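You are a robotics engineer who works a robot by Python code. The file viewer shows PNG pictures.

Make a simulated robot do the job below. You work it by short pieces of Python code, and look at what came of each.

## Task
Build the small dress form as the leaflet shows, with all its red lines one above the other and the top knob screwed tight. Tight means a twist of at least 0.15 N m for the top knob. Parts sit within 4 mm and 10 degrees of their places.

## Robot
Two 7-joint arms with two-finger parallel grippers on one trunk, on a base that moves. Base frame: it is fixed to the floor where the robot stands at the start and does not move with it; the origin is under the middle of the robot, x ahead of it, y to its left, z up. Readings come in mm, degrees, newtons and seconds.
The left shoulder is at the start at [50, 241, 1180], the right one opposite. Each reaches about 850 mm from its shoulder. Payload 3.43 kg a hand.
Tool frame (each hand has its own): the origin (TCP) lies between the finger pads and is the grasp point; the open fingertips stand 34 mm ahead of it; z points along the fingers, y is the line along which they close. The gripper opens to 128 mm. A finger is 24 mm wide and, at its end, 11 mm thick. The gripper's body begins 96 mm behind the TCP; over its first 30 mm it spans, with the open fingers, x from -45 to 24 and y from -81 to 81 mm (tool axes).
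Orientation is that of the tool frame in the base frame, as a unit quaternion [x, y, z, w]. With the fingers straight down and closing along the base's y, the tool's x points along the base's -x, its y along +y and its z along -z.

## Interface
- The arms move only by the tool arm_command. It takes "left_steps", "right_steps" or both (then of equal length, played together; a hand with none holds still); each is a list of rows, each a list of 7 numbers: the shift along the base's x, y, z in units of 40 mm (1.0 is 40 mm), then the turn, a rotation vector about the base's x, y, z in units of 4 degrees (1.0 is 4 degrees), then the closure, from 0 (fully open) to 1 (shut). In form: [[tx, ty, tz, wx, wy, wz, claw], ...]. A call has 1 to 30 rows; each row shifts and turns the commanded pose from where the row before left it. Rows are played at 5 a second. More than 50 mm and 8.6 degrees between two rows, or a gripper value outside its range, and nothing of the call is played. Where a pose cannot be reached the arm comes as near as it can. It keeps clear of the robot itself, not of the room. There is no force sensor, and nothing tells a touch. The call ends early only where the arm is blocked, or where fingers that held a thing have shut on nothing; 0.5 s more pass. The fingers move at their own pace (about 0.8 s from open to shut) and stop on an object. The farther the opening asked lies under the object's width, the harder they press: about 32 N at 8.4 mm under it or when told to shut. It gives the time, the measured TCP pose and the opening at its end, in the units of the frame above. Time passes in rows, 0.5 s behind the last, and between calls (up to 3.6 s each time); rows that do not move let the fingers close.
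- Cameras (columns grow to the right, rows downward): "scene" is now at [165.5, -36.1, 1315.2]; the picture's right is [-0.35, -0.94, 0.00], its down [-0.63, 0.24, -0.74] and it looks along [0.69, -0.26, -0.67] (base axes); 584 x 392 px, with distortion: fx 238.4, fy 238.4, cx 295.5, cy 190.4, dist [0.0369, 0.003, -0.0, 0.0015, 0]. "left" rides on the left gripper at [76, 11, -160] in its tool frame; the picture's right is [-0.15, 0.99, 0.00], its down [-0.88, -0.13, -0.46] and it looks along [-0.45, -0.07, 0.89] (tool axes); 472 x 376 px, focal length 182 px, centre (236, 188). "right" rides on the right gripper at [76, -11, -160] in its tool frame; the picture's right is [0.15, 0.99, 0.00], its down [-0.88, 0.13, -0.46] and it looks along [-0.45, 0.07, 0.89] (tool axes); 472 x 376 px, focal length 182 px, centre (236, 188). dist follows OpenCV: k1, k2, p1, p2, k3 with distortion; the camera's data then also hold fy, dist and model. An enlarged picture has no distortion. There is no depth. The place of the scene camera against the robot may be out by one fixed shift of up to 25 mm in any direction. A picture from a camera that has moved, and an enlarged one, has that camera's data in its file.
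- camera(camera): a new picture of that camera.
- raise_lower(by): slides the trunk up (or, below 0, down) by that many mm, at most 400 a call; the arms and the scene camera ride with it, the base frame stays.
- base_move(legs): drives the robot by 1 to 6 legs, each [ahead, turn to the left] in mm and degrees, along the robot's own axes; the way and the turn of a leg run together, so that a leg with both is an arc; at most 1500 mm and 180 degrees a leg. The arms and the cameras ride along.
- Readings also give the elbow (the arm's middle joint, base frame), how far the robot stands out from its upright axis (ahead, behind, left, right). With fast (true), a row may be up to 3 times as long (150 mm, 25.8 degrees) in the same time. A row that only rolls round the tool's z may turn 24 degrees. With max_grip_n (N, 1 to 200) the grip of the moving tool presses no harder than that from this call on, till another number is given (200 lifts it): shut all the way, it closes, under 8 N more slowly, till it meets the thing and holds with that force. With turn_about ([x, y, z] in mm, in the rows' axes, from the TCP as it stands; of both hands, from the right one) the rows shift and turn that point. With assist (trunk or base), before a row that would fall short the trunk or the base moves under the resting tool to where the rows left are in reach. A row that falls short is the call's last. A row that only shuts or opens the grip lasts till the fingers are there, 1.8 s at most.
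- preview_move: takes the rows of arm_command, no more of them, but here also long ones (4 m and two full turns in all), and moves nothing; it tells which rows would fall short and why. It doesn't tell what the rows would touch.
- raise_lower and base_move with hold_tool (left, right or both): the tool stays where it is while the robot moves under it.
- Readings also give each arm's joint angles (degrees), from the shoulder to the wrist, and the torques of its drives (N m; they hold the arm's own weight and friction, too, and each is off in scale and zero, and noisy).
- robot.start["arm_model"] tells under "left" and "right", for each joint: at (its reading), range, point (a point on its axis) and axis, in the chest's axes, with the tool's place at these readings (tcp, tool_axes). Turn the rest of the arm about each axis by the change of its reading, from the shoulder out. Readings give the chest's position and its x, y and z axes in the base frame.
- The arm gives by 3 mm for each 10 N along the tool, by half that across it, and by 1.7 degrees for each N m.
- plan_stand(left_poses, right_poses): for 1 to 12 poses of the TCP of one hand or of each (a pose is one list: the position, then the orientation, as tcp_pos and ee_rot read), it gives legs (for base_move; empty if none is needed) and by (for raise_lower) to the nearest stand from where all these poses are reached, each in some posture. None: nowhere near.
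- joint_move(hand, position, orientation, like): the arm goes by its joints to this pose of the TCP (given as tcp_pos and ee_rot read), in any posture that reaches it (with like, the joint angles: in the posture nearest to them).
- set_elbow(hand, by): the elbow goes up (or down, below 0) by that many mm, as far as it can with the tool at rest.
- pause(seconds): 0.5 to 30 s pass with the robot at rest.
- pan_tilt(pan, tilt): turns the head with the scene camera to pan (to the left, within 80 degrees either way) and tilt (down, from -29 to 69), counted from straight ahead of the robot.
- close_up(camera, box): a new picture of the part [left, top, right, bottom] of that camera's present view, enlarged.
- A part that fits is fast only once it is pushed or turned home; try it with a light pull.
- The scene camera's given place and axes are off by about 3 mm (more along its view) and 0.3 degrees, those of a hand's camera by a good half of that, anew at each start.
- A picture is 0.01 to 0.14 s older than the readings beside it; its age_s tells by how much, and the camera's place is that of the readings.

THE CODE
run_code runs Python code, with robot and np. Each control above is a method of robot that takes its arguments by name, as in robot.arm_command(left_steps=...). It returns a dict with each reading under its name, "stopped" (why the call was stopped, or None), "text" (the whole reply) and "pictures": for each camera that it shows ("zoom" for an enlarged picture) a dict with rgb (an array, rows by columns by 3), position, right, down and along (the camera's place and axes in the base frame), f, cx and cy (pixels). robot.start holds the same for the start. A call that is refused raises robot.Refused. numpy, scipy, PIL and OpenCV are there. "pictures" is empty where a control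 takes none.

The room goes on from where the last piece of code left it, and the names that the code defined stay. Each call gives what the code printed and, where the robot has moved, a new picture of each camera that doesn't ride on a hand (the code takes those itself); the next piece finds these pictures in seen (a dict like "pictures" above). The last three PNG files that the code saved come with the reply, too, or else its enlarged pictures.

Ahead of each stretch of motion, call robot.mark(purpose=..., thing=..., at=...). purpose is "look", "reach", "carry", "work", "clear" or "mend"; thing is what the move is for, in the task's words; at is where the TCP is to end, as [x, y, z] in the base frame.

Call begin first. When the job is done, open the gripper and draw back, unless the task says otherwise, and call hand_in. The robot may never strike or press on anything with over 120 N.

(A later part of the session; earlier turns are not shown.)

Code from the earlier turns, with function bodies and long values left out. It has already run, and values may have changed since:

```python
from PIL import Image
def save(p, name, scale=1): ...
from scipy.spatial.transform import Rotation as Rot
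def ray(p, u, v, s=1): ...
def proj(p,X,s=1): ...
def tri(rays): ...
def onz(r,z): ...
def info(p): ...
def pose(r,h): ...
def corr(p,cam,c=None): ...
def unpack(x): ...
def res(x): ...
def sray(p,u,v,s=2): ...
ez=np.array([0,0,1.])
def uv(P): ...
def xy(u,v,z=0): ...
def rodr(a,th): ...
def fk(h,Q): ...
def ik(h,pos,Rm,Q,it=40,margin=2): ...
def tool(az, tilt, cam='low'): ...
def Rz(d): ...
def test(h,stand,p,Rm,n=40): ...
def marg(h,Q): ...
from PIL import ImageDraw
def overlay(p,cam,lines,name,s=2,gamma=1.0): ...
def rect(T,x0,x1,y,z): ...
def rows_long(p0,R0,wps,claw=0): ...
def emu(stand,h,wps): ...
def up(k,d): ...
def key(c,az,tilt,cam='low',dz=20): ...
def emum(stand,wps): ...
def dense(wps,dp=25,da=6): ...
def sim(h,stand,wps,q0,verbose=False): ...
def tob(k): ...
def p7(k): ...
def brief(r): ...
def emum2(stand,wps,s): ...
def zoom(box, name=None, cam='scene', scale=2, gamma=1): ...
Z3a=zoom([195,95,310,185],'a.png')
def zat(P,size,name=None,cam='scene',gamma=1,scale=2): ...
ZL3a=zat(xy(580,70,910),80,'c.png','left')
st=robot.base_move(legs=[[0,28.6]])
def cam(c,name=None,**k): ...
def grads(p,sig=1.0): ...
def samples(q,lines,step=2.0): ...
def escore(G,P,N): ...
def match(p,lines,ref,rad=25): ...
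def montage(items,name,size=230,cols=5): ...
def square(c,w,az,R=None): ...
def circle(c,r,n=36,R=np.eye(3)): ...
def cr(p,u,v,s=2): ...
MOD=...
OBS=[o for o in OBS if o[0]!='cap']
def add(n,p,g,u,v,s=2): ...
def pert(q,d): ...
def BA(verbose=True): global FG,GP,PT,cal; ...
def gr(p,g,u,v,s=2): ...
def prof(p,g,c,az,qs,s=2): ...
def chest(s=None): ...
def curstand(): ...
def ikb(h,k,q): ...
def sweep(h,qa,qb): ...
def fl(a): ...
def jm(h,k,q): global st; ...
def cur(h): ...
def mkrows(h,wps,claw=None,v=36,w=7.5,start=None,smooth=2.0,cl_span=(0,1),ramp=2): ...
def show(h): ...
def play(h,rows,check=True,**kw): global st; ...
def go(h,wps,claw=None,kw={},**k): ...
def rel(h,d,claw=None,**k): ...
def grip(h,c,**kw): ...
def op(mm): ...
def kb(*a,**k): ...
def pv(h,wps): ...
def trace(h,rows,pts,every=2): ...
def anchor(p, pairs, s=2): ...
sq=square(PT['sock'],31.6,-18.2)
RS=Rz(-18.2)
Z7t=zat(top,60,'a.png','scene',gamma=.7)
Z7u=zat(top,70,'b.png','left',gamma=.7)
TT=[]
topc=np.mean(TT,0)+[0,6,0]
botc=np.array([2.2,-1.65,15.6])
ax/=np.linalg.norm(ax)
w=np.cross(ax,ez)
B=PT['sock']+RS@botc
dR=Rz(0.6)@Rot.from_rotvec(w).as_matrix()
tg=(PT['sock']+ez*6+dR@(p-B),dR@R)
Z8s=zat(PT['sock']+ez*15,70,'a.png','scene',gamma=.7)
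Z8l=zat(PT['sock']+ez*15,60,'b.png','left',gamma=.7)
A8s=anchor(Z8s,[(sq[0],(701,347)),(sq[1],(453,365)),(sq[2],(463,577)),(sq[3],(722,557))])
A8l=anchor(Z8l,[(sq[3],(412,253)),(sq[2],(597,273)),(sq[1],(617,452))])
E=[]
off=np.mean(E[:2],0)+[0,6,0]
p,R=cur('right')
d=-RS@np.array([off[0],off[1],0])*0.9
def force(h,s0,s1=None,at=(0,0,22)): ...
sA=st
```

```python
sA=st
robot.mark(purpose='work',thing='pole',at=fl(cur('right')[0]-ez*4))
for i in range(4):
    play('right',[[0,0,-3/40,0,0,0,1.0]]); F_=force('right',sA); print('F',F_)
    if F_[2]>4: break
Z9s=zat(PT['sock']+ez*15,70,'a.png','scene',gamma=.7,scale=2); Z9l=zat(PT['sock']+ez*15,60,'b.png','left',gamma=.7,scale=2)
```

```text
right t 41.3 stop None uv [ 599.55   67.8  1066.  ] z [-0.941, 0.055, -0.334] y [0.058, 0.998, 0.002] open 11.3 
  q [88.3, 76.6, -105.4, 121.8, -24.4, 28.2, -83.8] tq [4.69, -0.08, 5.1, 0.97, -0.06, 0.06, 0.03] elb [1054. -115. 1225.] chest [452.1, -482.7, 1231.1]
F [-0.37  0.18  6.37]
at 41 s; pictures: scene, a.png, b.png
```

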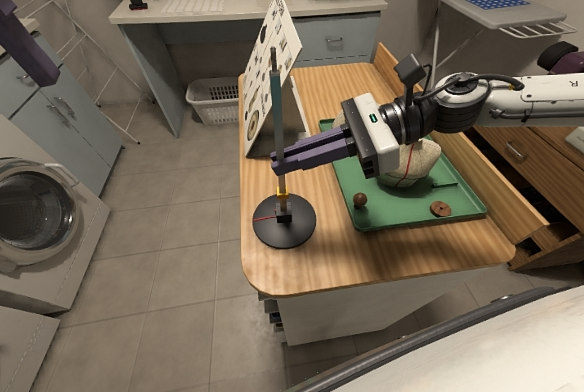

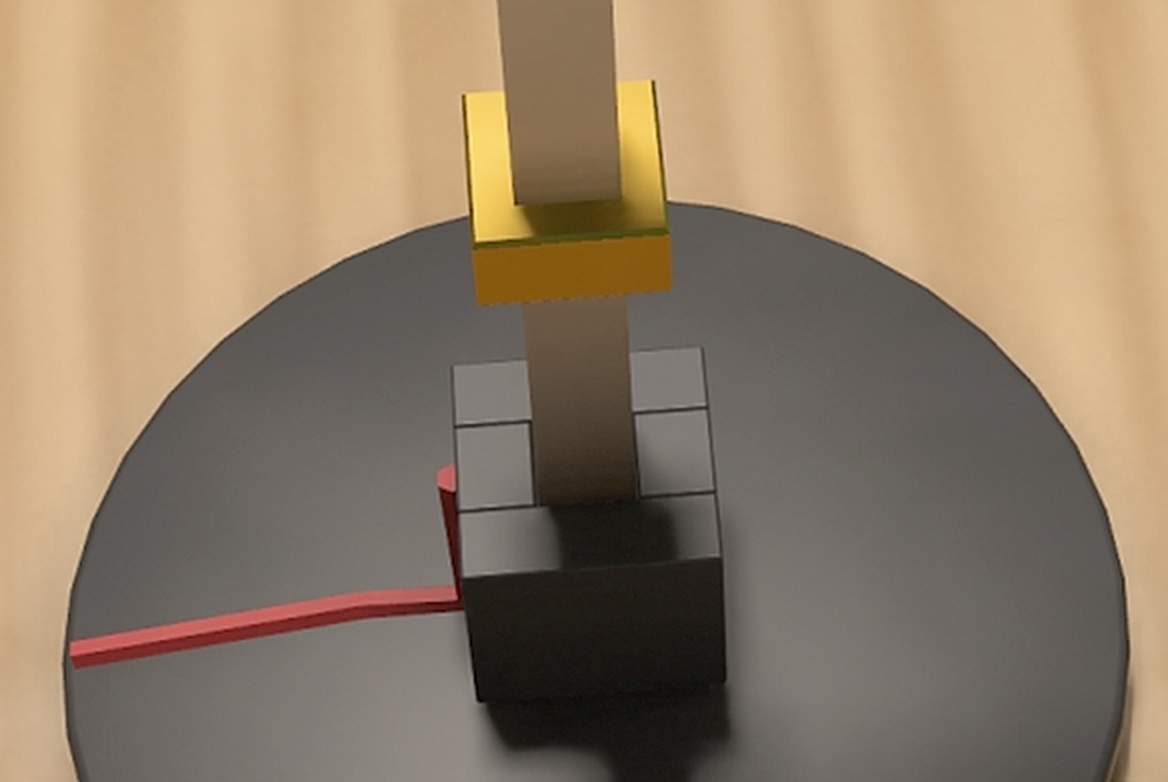

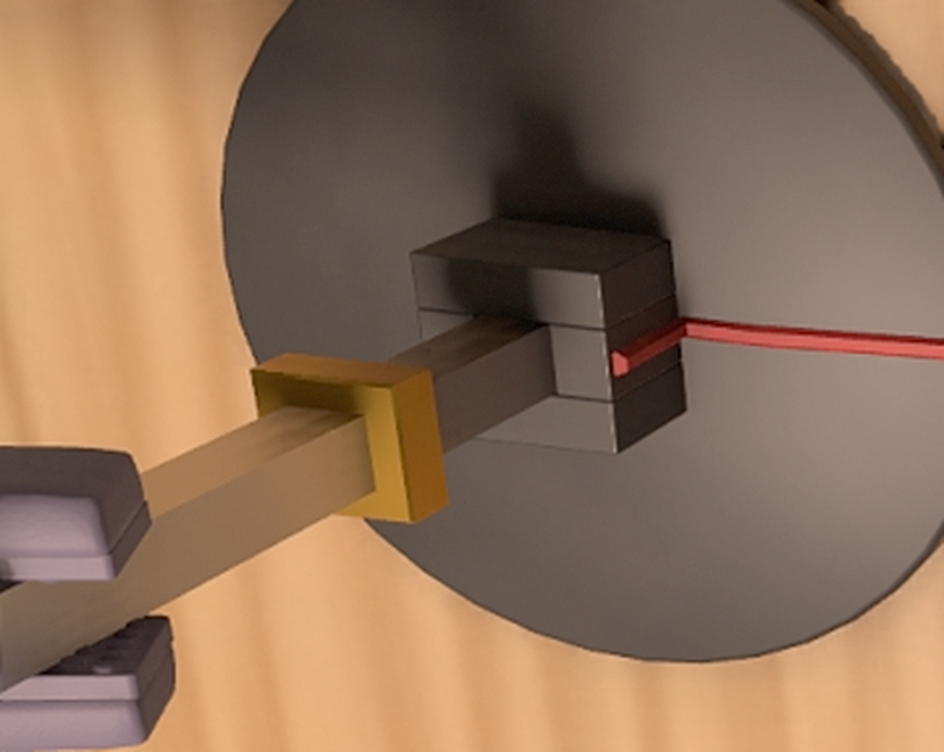

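```python
def collar():
    a=zat(PT['sock']+ez*30,75,None,'scene'); b=zat(PT['sock']+ez*30,65,None,'left'); rs=[]
    c0=PT['sock']+ez*59
    for p in (a,b):
        s_=square(PT['sock'],31.6,-18.2); q,_=match(p,[s_[1:4]+[s_[3]-ez*28],[s_[2],s_[2]-ez*28]],PT['sock'],rad=14)
        A=anchor(p,[(PT['sock'],q)],1)
        s_=square(c0,22,-18.2); q,P=match(p,[s_[1:5],[s_[2],s_[2]-ez*10,s_[3]-ez*10,s_[3]]],c0,rad=16); rs.append(ray(A,*q))
    P,e=tri(rs); return RS.T@(P-PT['sock']),e
print(collar())
play('right',[[0,0,-2.5/40,0,0,0,1.0]]); print('F',force('right',sA)); print(collar())
cam('scene','a.png',s=1);
```

```text
(array([ 0.65, -0.42, 60.31]), [0.34, 0.34])
right t 41.6 stop None uv [ 599.79   67.66 1066.  ] z [-0.942, 0.054, -0.332] y [0.056, 0.998, 0.003] open 11.3 
  q [88.1, 76.6, -105.3, 121.8, -24.2, 28.2, -84.1] tq [3.3, -0.08, 3.93, 0.12, -0.42, 0.04, -0.11] elb [1054. -115. 1225.] chest [453.0, -483.3, 1230.5]
F [-0.36 -0.31  9.83]
(array([ 0.71, -0.52, 60.46]), [0.34, 0.34])
at 42 s; pictures: scene, a.png
```

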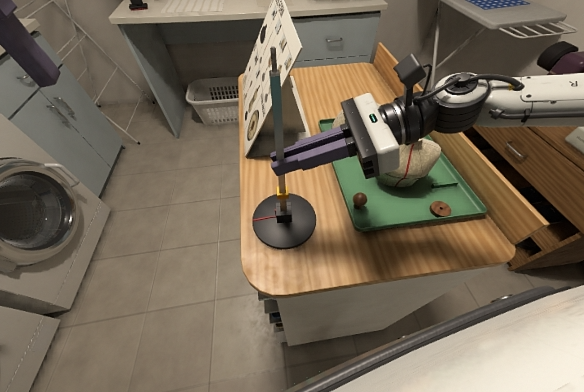

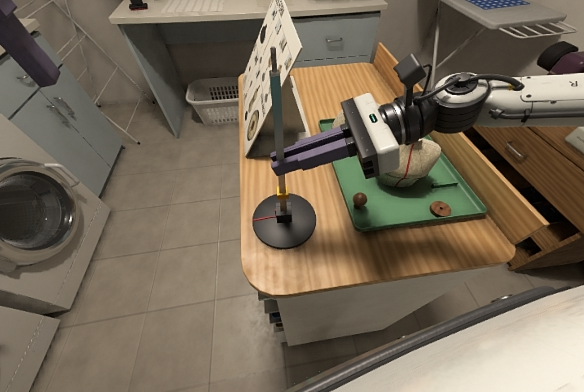

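```python
play('right',[[0,0,-2.5/40,0,0,0,1.0]]*2); print('F',force('right',sA)); print(collar())
play('right',[[0,0,4/40,0,0,0,1.0]]*3); print('F',force('right',sA)); print(collar())
Z9s=zat(PT['sock']+ez*15,90,'a.png','scene',gamma=.7,scale=1)
```

```text
right t 42.4 stop None uv [ 601.03   66.01 1066.8 ] z [-0.944, 0.057, -0.325] y [0.058, 0.998, 0.008] open 11.3 
  q [87.2, 76.7, -104.7, 121.7, -23.3, 28.1, -85.6] tq [0.48, -0.24, -0.86, -1.29, -1.77, 0.16, -0.11] elb [1057. -118. 1224.] chest [452.8, -483.8, 1230.5]
F [-0.01 -0.68 20.99]
(array([ 0.66, -0.58, 59.63]), [0.13, 0.13])
right t 43.8 stop None uv [ 600.76   68.31 1069.1 ] z [-0.941, 0.055, -0.333] y [0.057, 0.998, 0.002] open 11.3 
  q [88.3, 76.8, -104.9, 122.1, -24.7, 28.3, -83.2] tq [5.69, 0.71, 8.23, 1.29, 0.7, -0.06, -0.04] elb [1060. -114. 1224.] chest [452.6, -483.5, 1231.6]
F [-2.53  0.48 -0.37]
(array([ 0.66, -0.77, 63.43]), [0.28, 0.28])
at 44 s; pictures: scene, a.png
```

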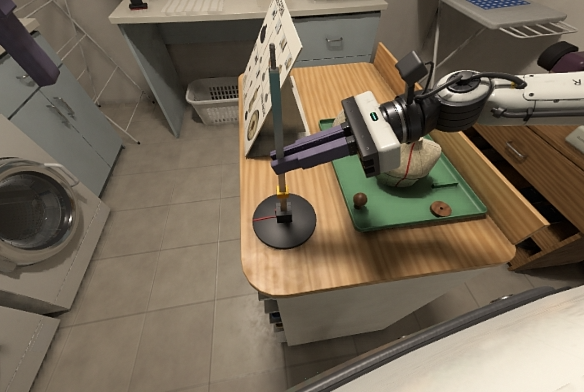

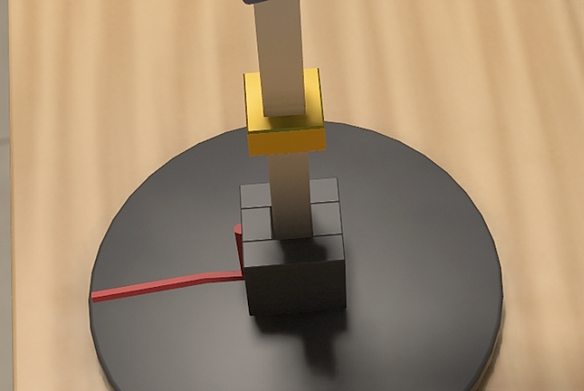

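```python
A=anchor(ZL3a,[(PT['sock'],(466.3,398.5))])
a=(255*(ZL3a['rgb']/255.)**.5).astype(np.uint8); s=14; x0,y0=205,172
im=Image.fromarray(a).crop((x0,y0,x0+58,y0+54)).resize((58*s,54*s),Image.BICUBIC); im2=im.copy(); d=ImageDraw.Draw(im2)
for dep,col in ((0,(0,255,0)),(30,(0,255,255)),(40,(255,0,255))):
    P=(proj(A,square(PT['sock']-ez*dep,12.7,-18.2))-[x0,y0]+.5)*s; d.line([tuple(t) for t in P],fill=col)
W_=Image.new('RGB',(58*s*2,54*s)); W_.paste(im,(0,0)); W_.paste(im2,(58*s,0)); W_.save('a.png')
print(tri([ray(A8s,478,701,2),ray(A8l,666,238,2)])[0]-PT['sock'])
```

```text
[-19.93 -10.59 -28.48]
at 44 s; pictures: a.png
```

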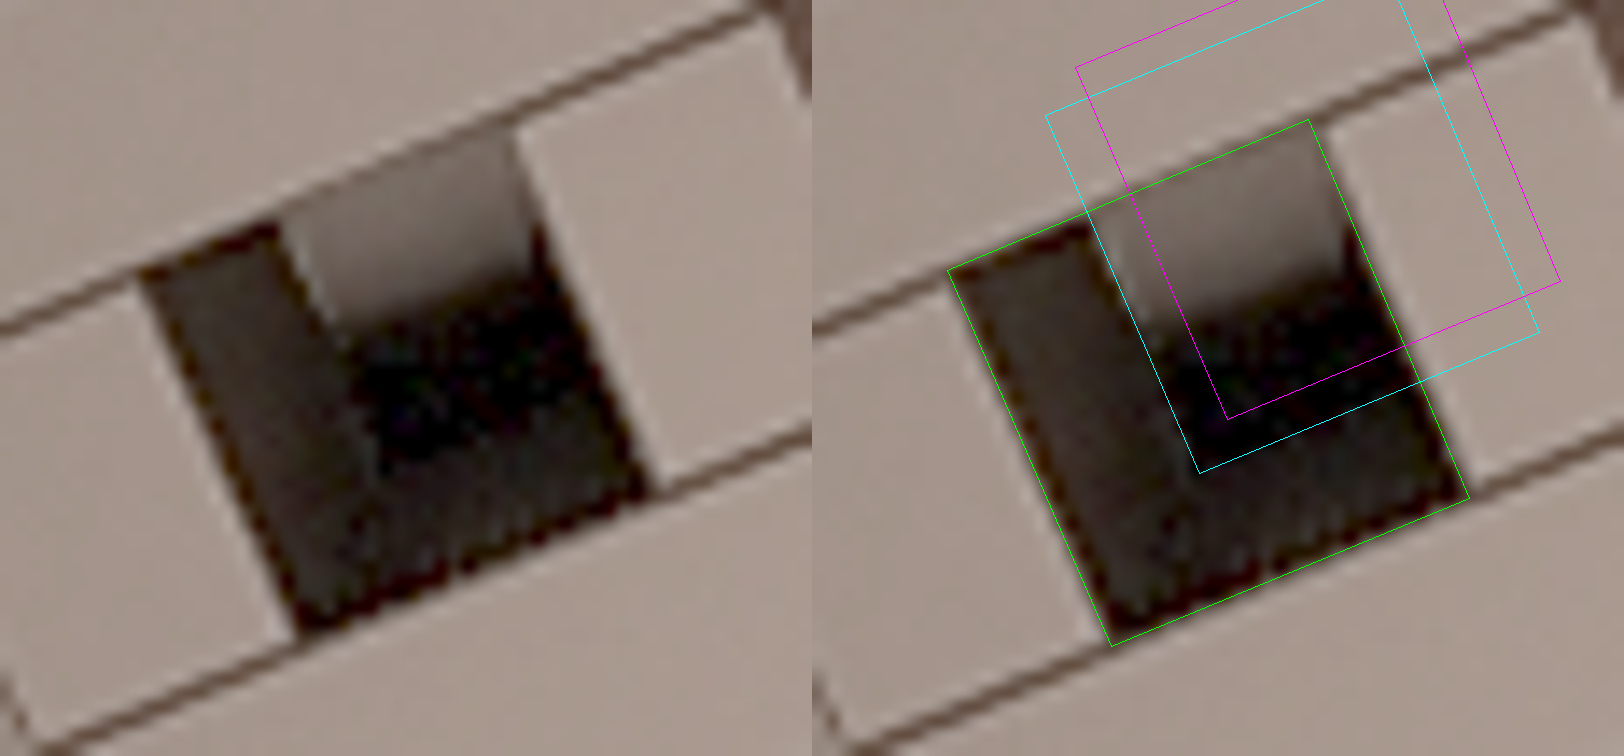

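```python
rel('right',[0,0,31],v=10,ramp=1); sB=st
Z10s=zat(PT['sock']+ez*15,70,'a.png','scene',gamma=.7); Z10l=zat(PT['sock']+ez*15,60,'b.png','left',gamma=.7)
```

```text
right t 45.1 stop None uv [ 600.32   66.35 1100.7 ] z [-0.94, 0.055, -0.338] y [0.057, 0.998, 0.002] open 11.3 
  q [93.5, 77.9, -104.2, 123.7, -28.9, 30.2, -74.3] tq [6.14, -0.04, 8.62, 1.12, 0.72, -0.19, 0.05] elb [1062. -124. 1234.] chest [452.8, -483.5, 1231.6]
at 45 s; pictures: scene, a.png, b.png
```

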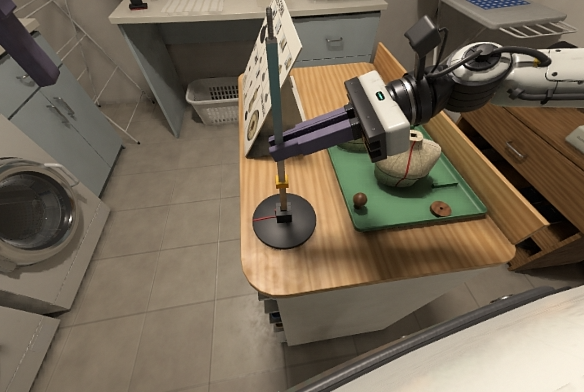

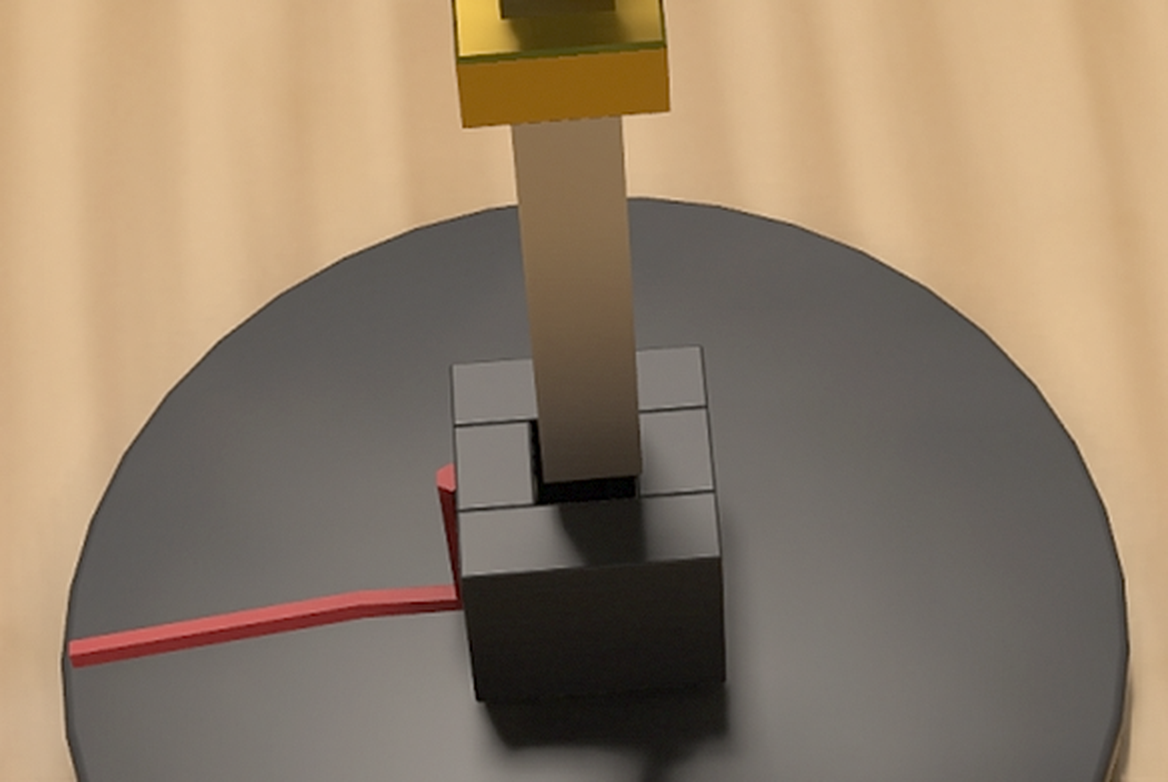

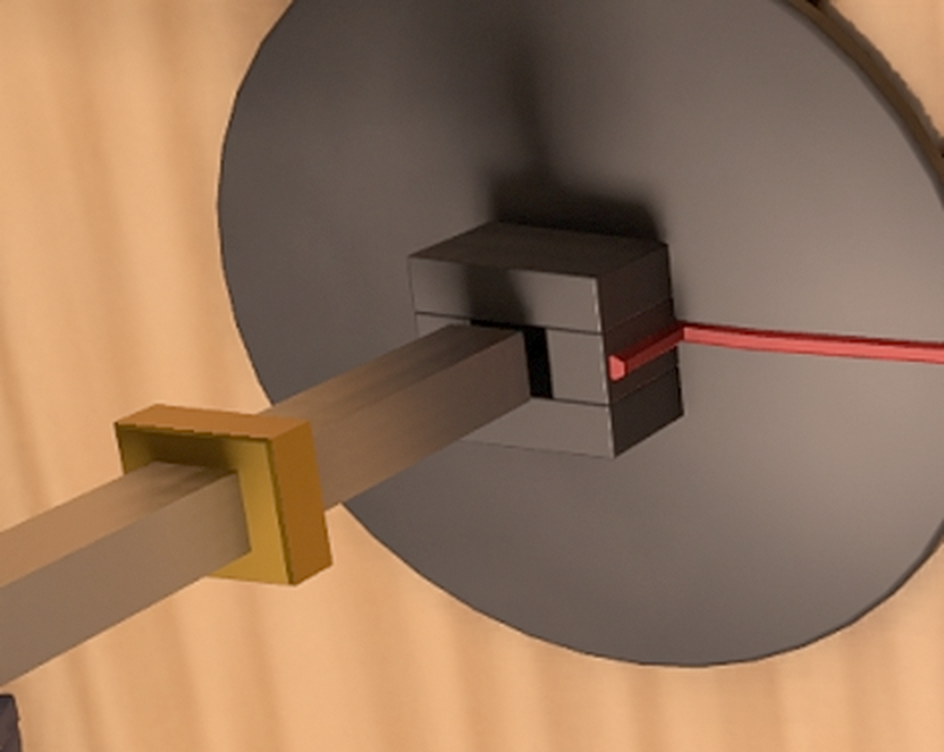

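```python
A8s=anchor(Z10s,[(sq[0],(700,346)),(sq[1],(452,366)),(sq[2],(462,577)),(sq[3],(721,557))])
A8l=anchor(Z10l,[(sq[3],(409,257)),(sq[2],(594,278)),(sq[1],(613,457))])
E=[RS.T@(tri([ray(A8s,*a,2),ray(A8l,*b,2)])[0]-PT['sock']) for a,b in [((543,483),(523,332)),((641,475),(451,324))]]
off=np.mean(E,0)+[0,6,0]; print(off)
p,R=cur('right'); d=-RS@np.array([off[0],off[1],0])*0.7
go('right',[(p+d-ez*1.5,R),(p+d-ez*12,R)],v=4,smooth=0,ramp=1); F_=force('right',sB); print(F_)
assert F_[2]<4
rem=off[2]-2.6+30-12
rel('right',[0,0,-(rem+12)],v=6,ramp=2); print('F',force('right',sA),collar())
play('right',[[0,0,4/40,0,0,0,1.0]]*3); print('F',force('right',sA),collar())
play('right',[[0,0,1.5/40,0,0,0,1.0]]); print('F',force('right',sA),collar())
cam('scene','a.png',s=1);
```

```text
[ 0.9  -0.52  5.49]
right t 46.6 stop None uv [ 601.56   67.59 1089.5 ] z [-0.942, 0.053, -0.331] y [0.056, 0.998, 0.002] open 11.3 
  q [90.9, 77.8, -103.9, 123.1, -27.1, 29.6, -78.0] tq [5.95, -0.25, 7.53, 1.3, 0.53, -0.13, 0.08] elb [1059. -121. 1227.] chest [452.7, -483.5, 1231.6]
[ 0.92 -0.05  1.93]
right t 48.7 stop None uv [ 600.69   66.95 1066.1 ] z [-0.947, 0.056, -0.318] y [0.056, 0.998, 0.008] open 11.3 
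  q [88.2, 76.6, -106.2, 121.6, -21.5, 28.0, -87.5] tq [-0.11, -0.13, -2.66, -2.27, -2.25, 0.23, -0.05] elb [1056. -115. 1223.] chest [453.1, -484.1, 1230.9]
F [-2.02 -0.05 24.25] (array([ 0.61, -1.08, 60.23]), [0.33, 0.33])
right t 49.7 stop None uv [ 599.93   68.31 1066.6 ] z [-0.941, 0.056, -0.332] y [0.059, 0.998, 0.003] open 11.3 
  q [89.5, 76.7, -106.7, 122.2, -23.5, 27.9, -84.6] tq [6.07, 0.99, 7.96, 1.94, 0.57, 0.1, 0.14] elb [1056. -118. 1223.] chest [452.6, -482.1, 1230.0]
F [-3.39  1.3  -0.46] (array([ 0.44, -0.83, 61.36]), [0.44, 0.44])
right t 50.2 stop None uv [ 600.66   67.88 1070.6 ] z [-0.942, 0.055, -0.33] y [0.058, 0.998, 0.001] open 11.3 
  q [89.9, 76.8, -106.7, 122.2, -23.7, 28.0, -84.1] tq [5.97, 0.86, 8.08, 1.46, 0.67, 0.05, -0.03] elb [1060. -118. 1223.] chest [452.6, -482.1, 1230.1]
F [-3.32  0.99 -0.63] (array([ 0.48, -1.05, 63.68]), [0.33, 0.33])
at 50 s; pictures: scene, a.png
```

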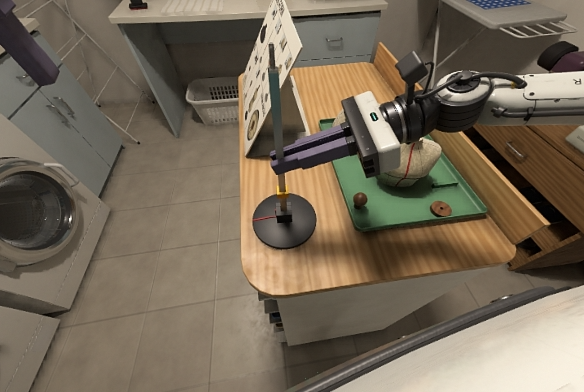

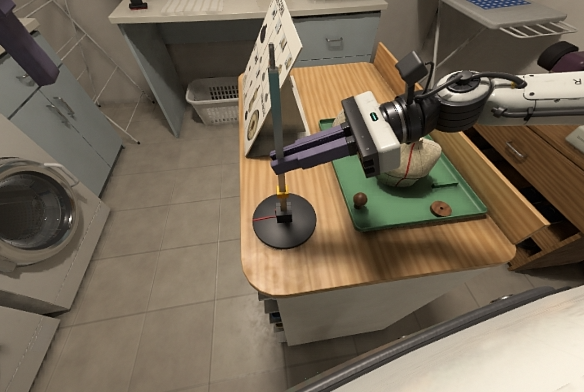

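```python
print('tray left wall',uv(onz(gr(Z3a,'S3',100,318),895)),uv(onz(gr(Z3a,'S3',640,97),895)))
robot.mark(purpose='carry',thing='pole',at=fl(cur('right')[0]-ez*5))
play('right',[[0,0,-3/40,0,0,0,1.0],[0,0,-2.5/40,0,0,0,1.0]]); print('F',force('right',sA),collar())
p,R=cur('right')
robot.mark(purpose='clear',thing='pole',at=fl(p-R[:,2]*50))
grip('right',op(45))
T=26
HC=PT['hip']-Rz(65)[:,0]*3.8; HC[2]=912
HG=key(HC,155,T,'low',20)
wps=[(p-R[:,2]*55,R),kb((710,140,1095),170,20,'up',22),kb((790,240,1075),255,0,'low',22),(HG[0]-HG[1][:,2]*25+ez*85,HG[1])]
rows=mkrows('right',wps,claw=0.0,smooth=3,w=8.3,cl_span=(.15,.7)); print(len(rows)); trace('right',rows,[[0,0,34],[105,-11,-160]],3)
print(pv('right',wps+[HG]))
```

```text
tray left wall [755.45 396.03 895.  ] [966.94 394.47 895.  ]
right t 50.9 stop None uv [ 600.88   67.   1067.7 ] z [-0.943, 0.052, -0.33] y [0.054, 0.999, 0.003] open 11.3 
  q [88.9, 76.6, -106.4, 121.8, -23.1, 28.1, -85.3] tq [4.8, 0.84, 5.98, 0.3, 0.1, 0.19, 0.03] elb [1059. -116. 1225.] chest [452.6, -482.6, 1230.3]
F [-4.28  0.96  4.  ] (array([ 0.65, -0.74, 60.34]), [0.2, 0.2])
right t 51.7 stop None uv [ 603.52   67.98 1064.1 ] z [-0.94, 0.057, -0.336] y [0.059, 0.998, 0.004] open 45.0 
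  q [89.1, 76.5, -106.7, 121.6, -23.7, 28.2, -84.8] tq [5.95, -0.3, 7.08, 2.11, 0.47, -0.04, 0.04] elb [1059. -116. 1225.] chest [452.7, -482.4, 1230.1]
33
0 [ 582.   69. 1057.] [ 728.   49. 1221.]
3 [ 638.   83. 1075.] [ 750.   65. 1265.]
6 [ 678.  119. 1079.] [ 703.  106. 1298.]
9 [ 713.  150. 1082.] [ 676.  157. 1299.]
12 [ 735.  177. 1076.] [ 695.  218. 1290.]
15 [ 756.  202. 1071.] [ 729.  274. 1278.]
18 [ 777.  225. 1066.] [ 774.  321. 1265.]
21 [ 793.  245. 1057.] [ 833.  350. 1247.]
24 [ 803.  260. 1042.] [ 903.  351. 1217.]
27 [ 812.  278. 1027.] [ 960.  330. 1182.]
30 [ 822.  297. 1012.] [ 997.  294. 1147.]
32 [ 826.  303. 1007.] [1004.  280. 1135.]
every row is in reach
at 52 s; pictures: scene, 352_zoom.png, 354_zoom.png
```

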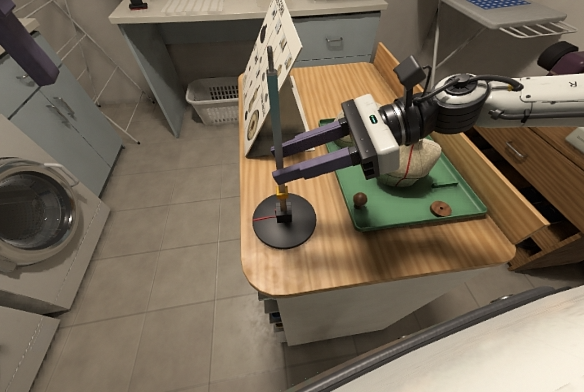

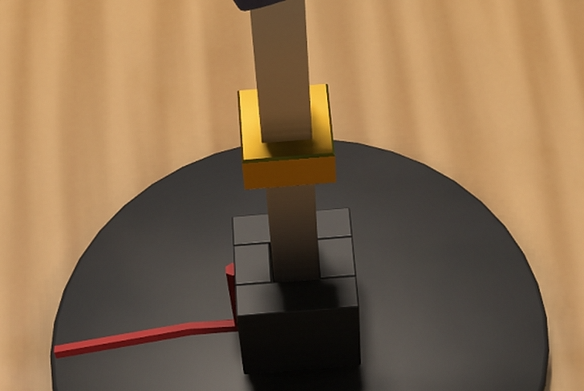

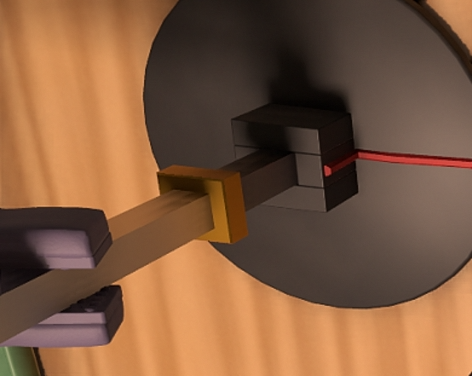

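```python
robot.mark(purpose='reach',thing='hips part of the dress form',at=fl(HG[0]))
play('right',rows[:30])
R11=cam('right','a.png')
Z11h=zat(PT['hip'],110,None,'right'); q,P=match(Z11h,MOD['hip'](PT['hip']),PT['hip'],rad=30); print(onz(ray(corr(Z11h,'right'),*q),PT['hip'][2])-PT['hip']); montage([(Z11h,P)],'b.png',200,1)
OBS.append(('hip',Z11h,'R11',q))
```

```text
right t 58.1 stop None uv [ 828.16  290.19 1045.6 ] z [-0.373, 0.018, -0.928] y [0.073, -0.996, -0.049] open 127.6 
  q [107.3, 48.5, -118.7, 52.6, -49.8, 79.9, 94.0] tq [10.55, -2.21, 6.08, -2.71, 0.37, -0.1, 0.08] elb [ 958.  -13. 1284.] chest [451.7, -483.6, 1229.8]
[ 2.21 -0.69  0.  ]
at 58 s; pictures: scene, a.png, b.png
```

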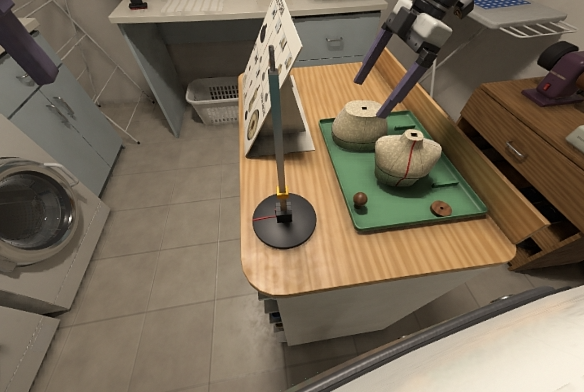

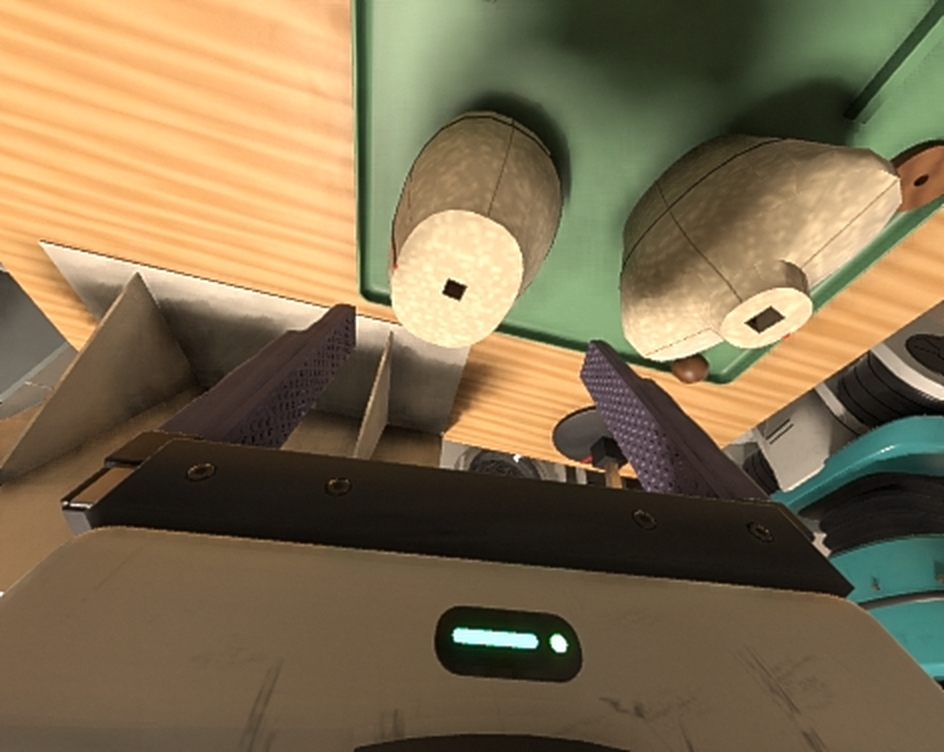

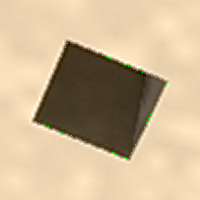

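```python
Z11n=zat(PT['neck'],110,None,'right'); q,P=match(Z11n,MOD['neck'](PT['neck']),PT['neck'],rad=30); OBS.append(('neck',Z11n,'R11',q)); Z11c=zoom([300,55,460,185],None,'right')
go('right',[(HG[0]-HG[1][:,2]*15+ez*65,HG[1]),HG],v=22,w=5)
R12=cam('right','a.png'); Z12h=zoom([150,120,320,255],'b.png','right'); Z12s=zat(HC+ez*60,130,'c.png','scene')
Z12i=zat(PT['hip'],80,None,'right'); q12,P=match(Z12i,MOD['hip'](PT['hip']),PT['hip'],rad=36); print(onz(ray(corr(Z12i,'right'),*q12),PT['hip'][2])-PT['hip'])
```

```text
right t 60.3 stop None uv [830.59 303.08 931.3 ] z [-0.43, 0.08, -0.899] y [-0.183, -0.983, -0.0] open 127.6 
  q [92.2, 48.2, -116.8, 48.9, -44.8, 65.7, 99.4] tq [10.54, 0.18, 5.64, -2.0, 0.39, -0.06, 0.07] elb [ 956.   -7. 1230.] chest [451.9, -483.7, 1229.8]
[ 1.15 -0.99  0.  ]
at 60 s; pictures: scene, a.png, b.png, c.png
```

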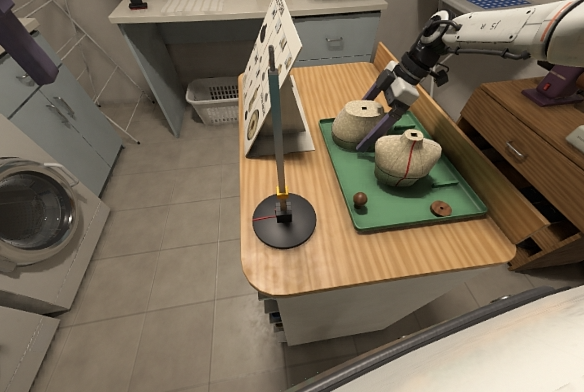

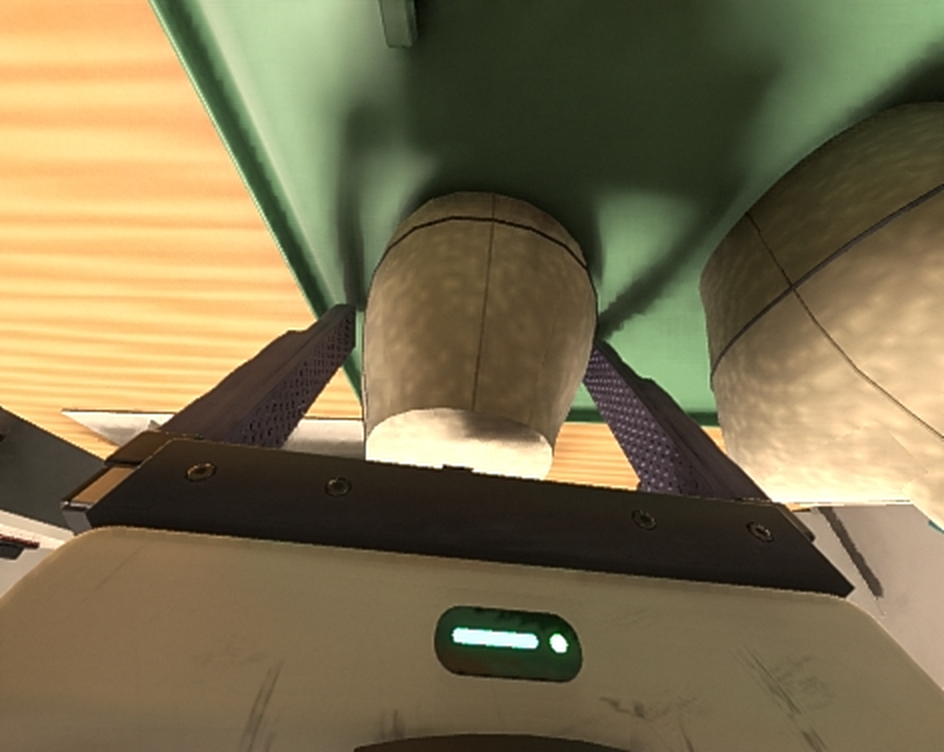

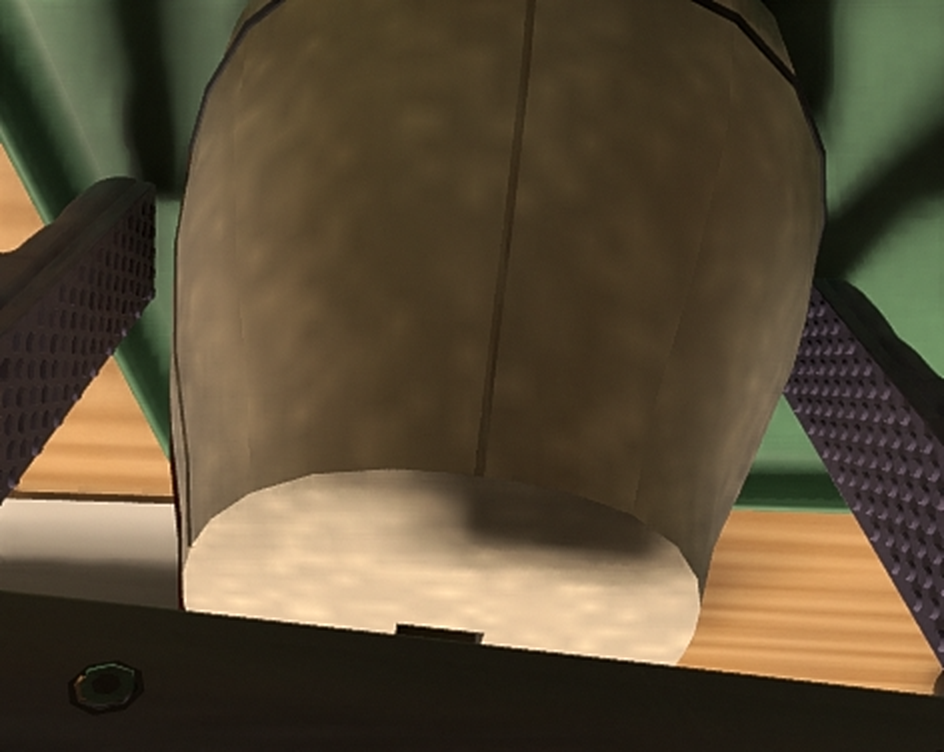

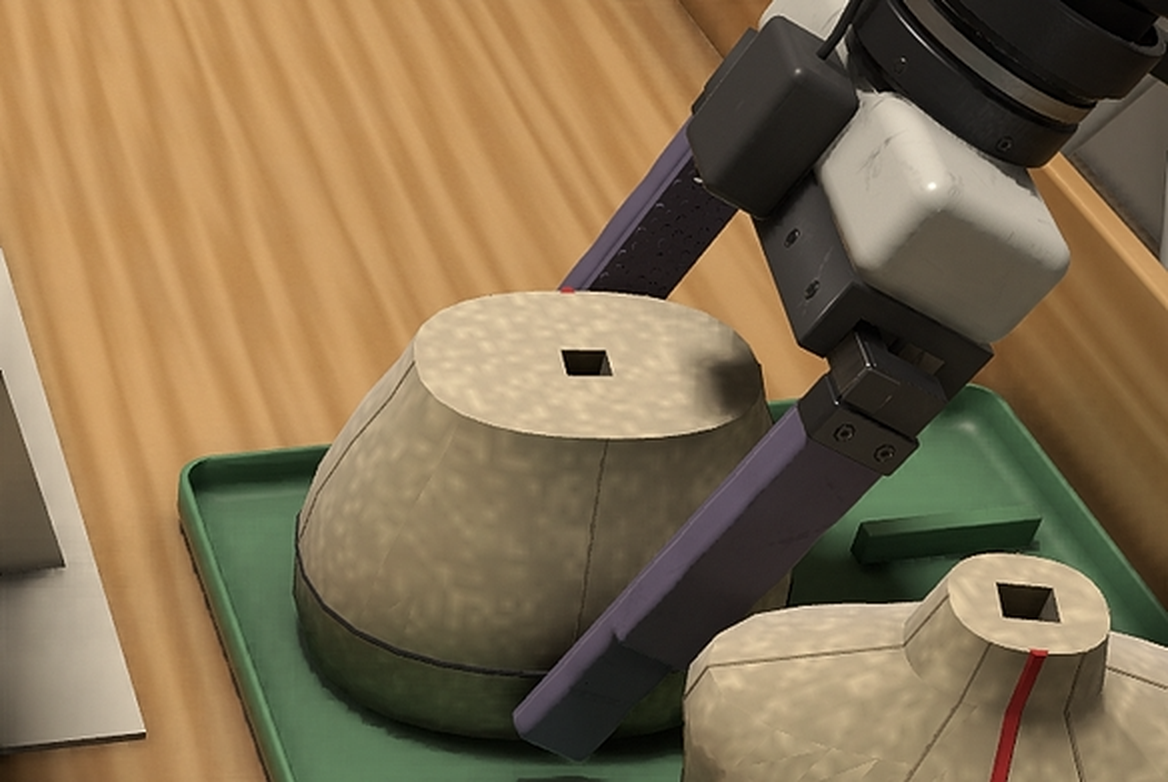

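```python
p,R=cur('right')
def intool(pic,px,axis,val,s=2,h='right'):
    p,R=cur(h); o,d=cr(pic,*px,s); o=R.T@(o-p); d=R.T@d; return o+d*(val-o[axis])/d[axis]
for px in [(762,219),(705,190),(688,143),(798,72),(858,100)]:
    print(px,[intool(Z12s,px,0,x).round() for x in (-24,-45)],[intool(Z12s,px,1,y).round() for y in (-16,16)])
ax0=R.T@(PT['hip']-p); axd=R.T@ez; print(ax0,axd)
for z in (-100,-110,-120): print(z,np.linalg.norm(np.cross(np.array([-45,ax0[1],z])-ax0,axd))-6)
bx=lambda y:[p+R@np.array(a) for a in [(-24,y,-110),(-45,y,-110),(-45,y,-145),(-24,y,-145),(-24,y,-110)]]
overlay(Z12s,'scene',[bx(16),bx(-16),[PT['hip']-ez*96,PT['hip']+ez*150],[p+R@np.array(a) for a in [(-12,64,-60),(-12,64,34),(12,64,34),(12,64,-60)]]],'a.png')
```

```text
(762, 219) [array([-24.,  11., -99.]), array([ -45.,   48., -112.])] [array([ -8., -16., -89.]), array([ -27.,   16., -101.])]
(705, 190) [array([-24., -24., -86.]), array([ -45.,   15., -100.])] [array([-28., -16., -89.]), array([ -45.,   16., -100.])]
(688, 143) [array([-24., -49., -86.]), array([ -45.,   -8., -100.])] [array([-41., -16., -97.]), array([ -58.,   16., -108.])]
(798, 72) [array([ -24.,  -24., -123.]), array([ -45.,   15., -134.])] [array([ -28.,  -16., -125.]), array([ -46.,   16., -134.])]
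(858, 100) [array([ -24.,   10., -134.]), array([ -45.,   47., -144.])] [array([  -9.,  -16., -126.]), array([ -27.,   16., -136.])]
[-29.16  -3.15 -38.56] [-0.44 -0.   -0.9 ]
-100 6.600928763884978
-110 10.971098417282946
-120 15.341268527026433
at 60 s; pictures: a.png
```

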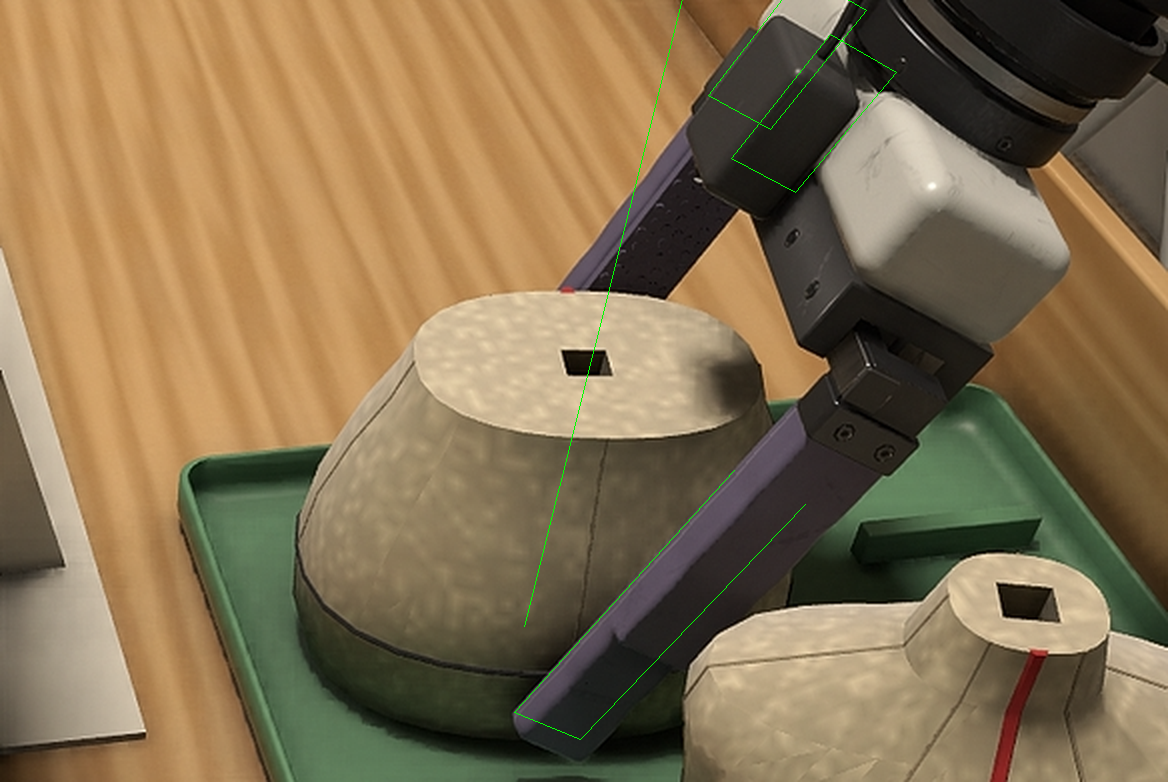

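```python
grip('right',1.0)
Z13h=zoom([150,120,320,255],'a.png','right'); Z13w=zoom([170,85,310,245],None,'right')
Z13s=zat(PT['hip'],90,None,'scene'); q,P=match(Z13s,MOD['hip'](PT['hip']),PT['hip'],rad=30); print(onz(ray(corr(Z13s,'scene'),*q),PT['hip'][2])-PT['hip'])
q,P=match(Z12s,MOD['hip'](PT['hip']),PT['hip'],rad=30); print(onz(ray(corr(Z12s,'scene'),*q),PT['hip'][2])-PT['hip'])
sG=st
TIP=PT['sock']+ez*306
Z13t=zat(TIP-ez*18,80,'b.png','scene',gamma=.7); Z13u=zat(TIP-ez*18,75,'c.png','left',gamma=.7)
```

```text
right t 61.4 stop None uv [830.74 303.32 931.3 ] z [-0.429, 0.081, -0.899] y [-0.185, -0.983, 0.0] open 109.1 
  q [92.2, 48.2, -116.8, 48.9, -44.8, 65.7, 99.4] tq [10.27, -0.6, 5.3, -2.31, 0.31, 0.01, 0.1] elb [ 956.   -7. 1230.] chest [451.9, -483.7, 1229.8]
[-0.87  1.29  0.  ]
[-1.5   0.16  0.  ]
at 61 s; pictures: scene, a.png, b.png, c.png
```

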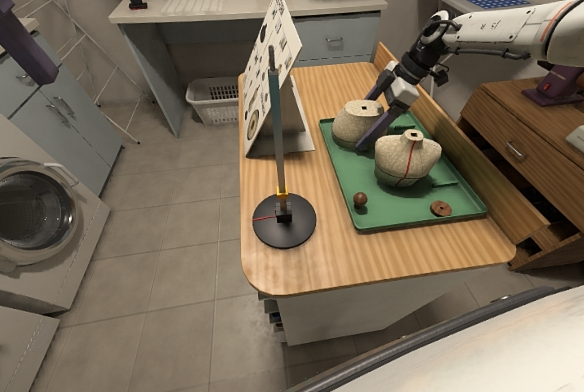

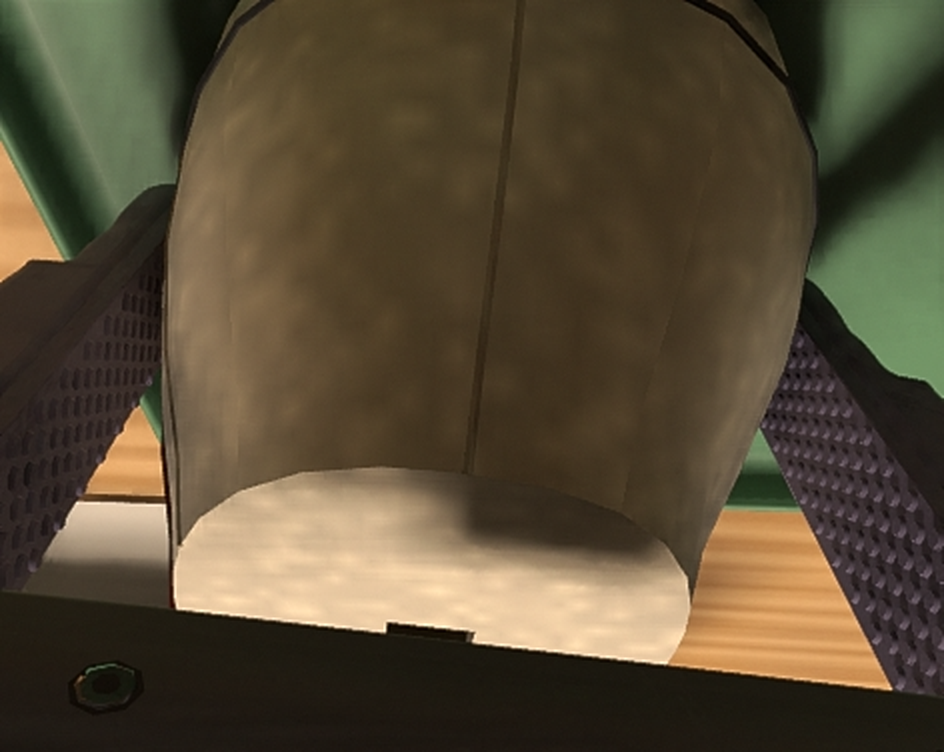

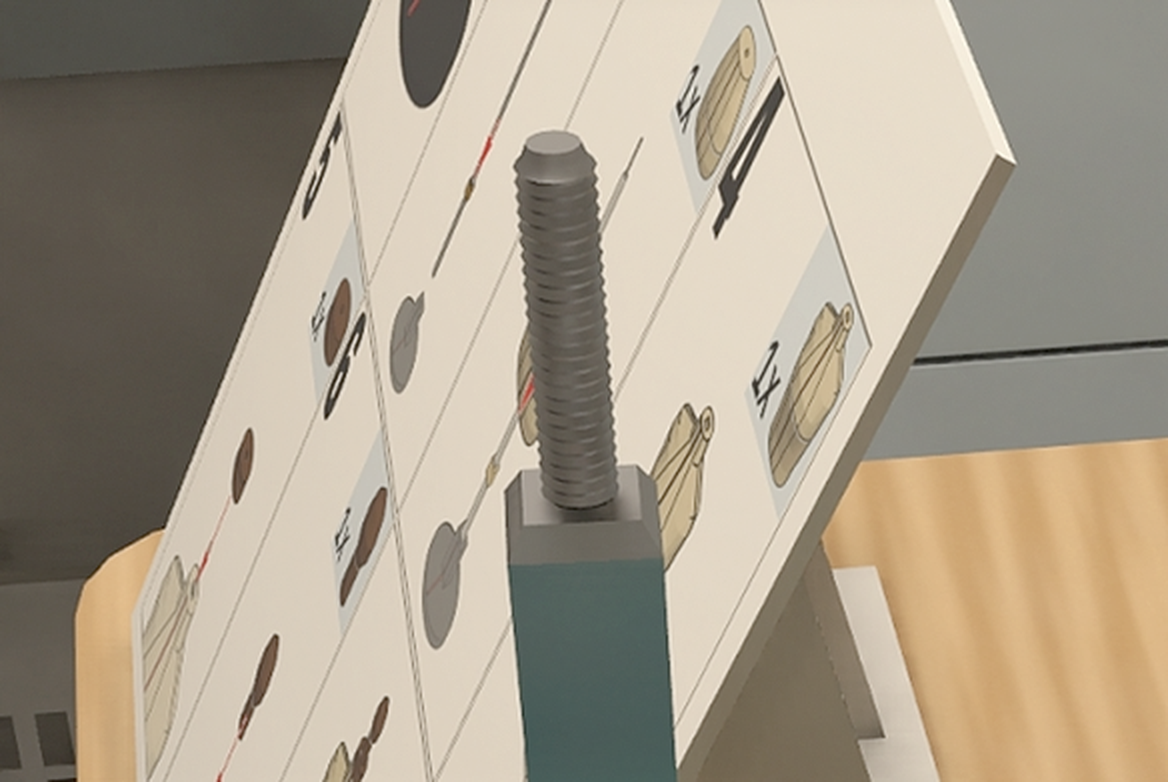

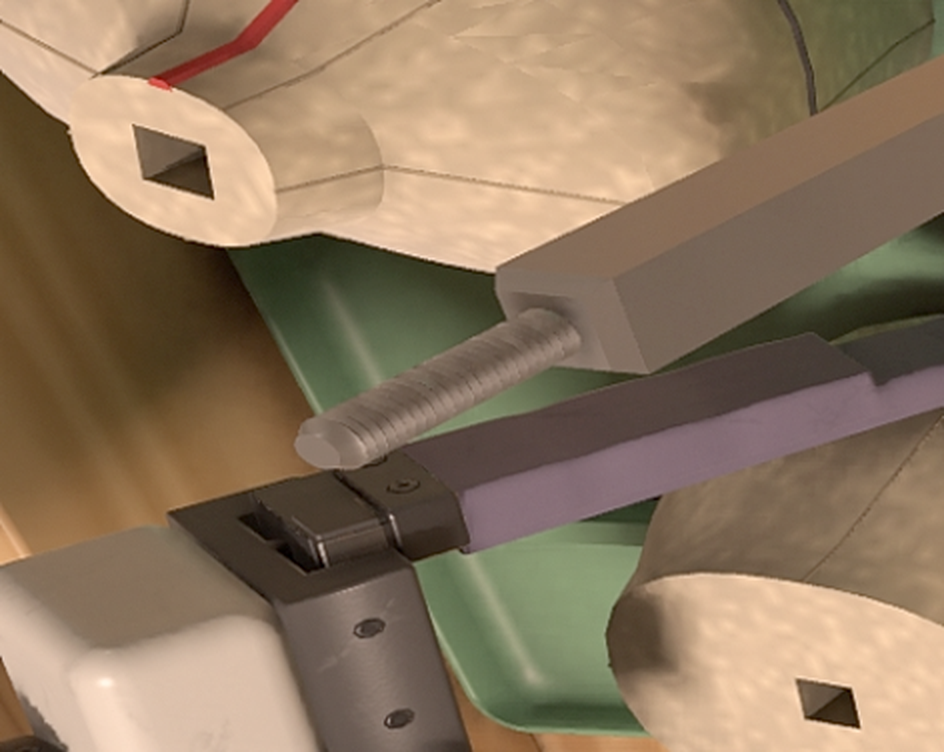

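```python
TIP,e=tri([cr(Z13t,553,142),cr(Z13u,318,450)]); print('tip',RS.T@(TIP-PT['sock']),e)
for a,b in [((510,566),(614,281)),((662,559),(497,268))]:
    P,e=tri([cr(Z13t,*a),cr(Z13u,*b)]); print(RS.T@(P-PT['sock']),e)
for px in [(387,623),(474,632),(470,474)]: print(Rz(-65)@(onz(cr(Z13h,*px),PT['hip'][2])-PT['hip']))
for px in [(396,624),(484,633),(480,476)]: print(Rz(-65)@(onz(cr(Z12h,*px),PT['hip'][2])-PT['hip']))
p,R=cur('right')
HT=R.T@(PT['hip']+Rz(65)[:,0]*1.2-p); HR=R.T@Rz(65); HH=96.0
def hippose(bottom,az=161.8):
    Rn=Rz(az)@HR.T; return bottom+ez*HH-Rn@HT,Rn
HI=hippose(TIP+ez*9)
wps=[up((p,R),150),hippose(xy(790,215,1180),95),hippose(xy(690,120,1246),135),HI]
rows=mkrows('right',wps,smooth=4,v=34); print(len(rows)); trace('right',rows,[HT-HR[:,2]*HH,[105,-11,-160],[0,0,-236]],2); print(robot.preview_move(right_steps=rows[:30])['text'])
print(pv('right',wps+[hippose(PT['sock']+ez*60)]))
```

```text
tip [ -1.14  -1.29 305.2 ] [0.49, 0.49]
[ -6.89  -6.56 277.61] [0.48, 0.48]
[  4.8   -6.89 277.87] [0.38, 0.38]
[ 7.64 -7.49  0.  ]
[-5.07 -7.94  0.  ]
[  1.35 -50.82   0.  ]
[ 6.12 -7.44  0.  ]
[-6.75 -7.93  0.  ]
[  0.01 -50.61   0.  ]
21
0 [822. 309. 894.] [ 994.  284. 1040.] [ 932.  284. 1155.]
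2 [822. 309. 949.] [ 994.  284. 1096.] [ 932.  284. 1210.]
4 [ 820.  304. 1014.] [ 993.  284. 1161.] [ 931.  282. 1275.]
6 [ 813.  282. 1074.] [ 987.  283. 1221.] [ 925.  274. 1335.]
8 [ 800.  247. 1130.] [ 971.  282. 1277.] [ 912.  261. 1391.]
10 [ 781.  211. 1176.] [ 940.  282. 1323.] [ 887.  249. 1437.]
12 [ 749.  176. 1207.] [ 886.  283. 1353.] [ 843.  238. 1468.]
14 [ 711.  142. 1230.] [ 817.  280. 1377.] [ 786.  226. 1491.]
16 [ 665.  110. 1242.] [ 733.  270. 1388.] [ 717.  210. 1503.]
18 [ 608.   82. 1241.] [ 634.  254. 1387.] [ 633.  192. 1502.]
20 [ 578.   69. 1239.] [ 583.  243. 1386.] [ 590.  181. 1500.]
every row is in reach
every row is in reach
at 61 s; pictures: scene
```

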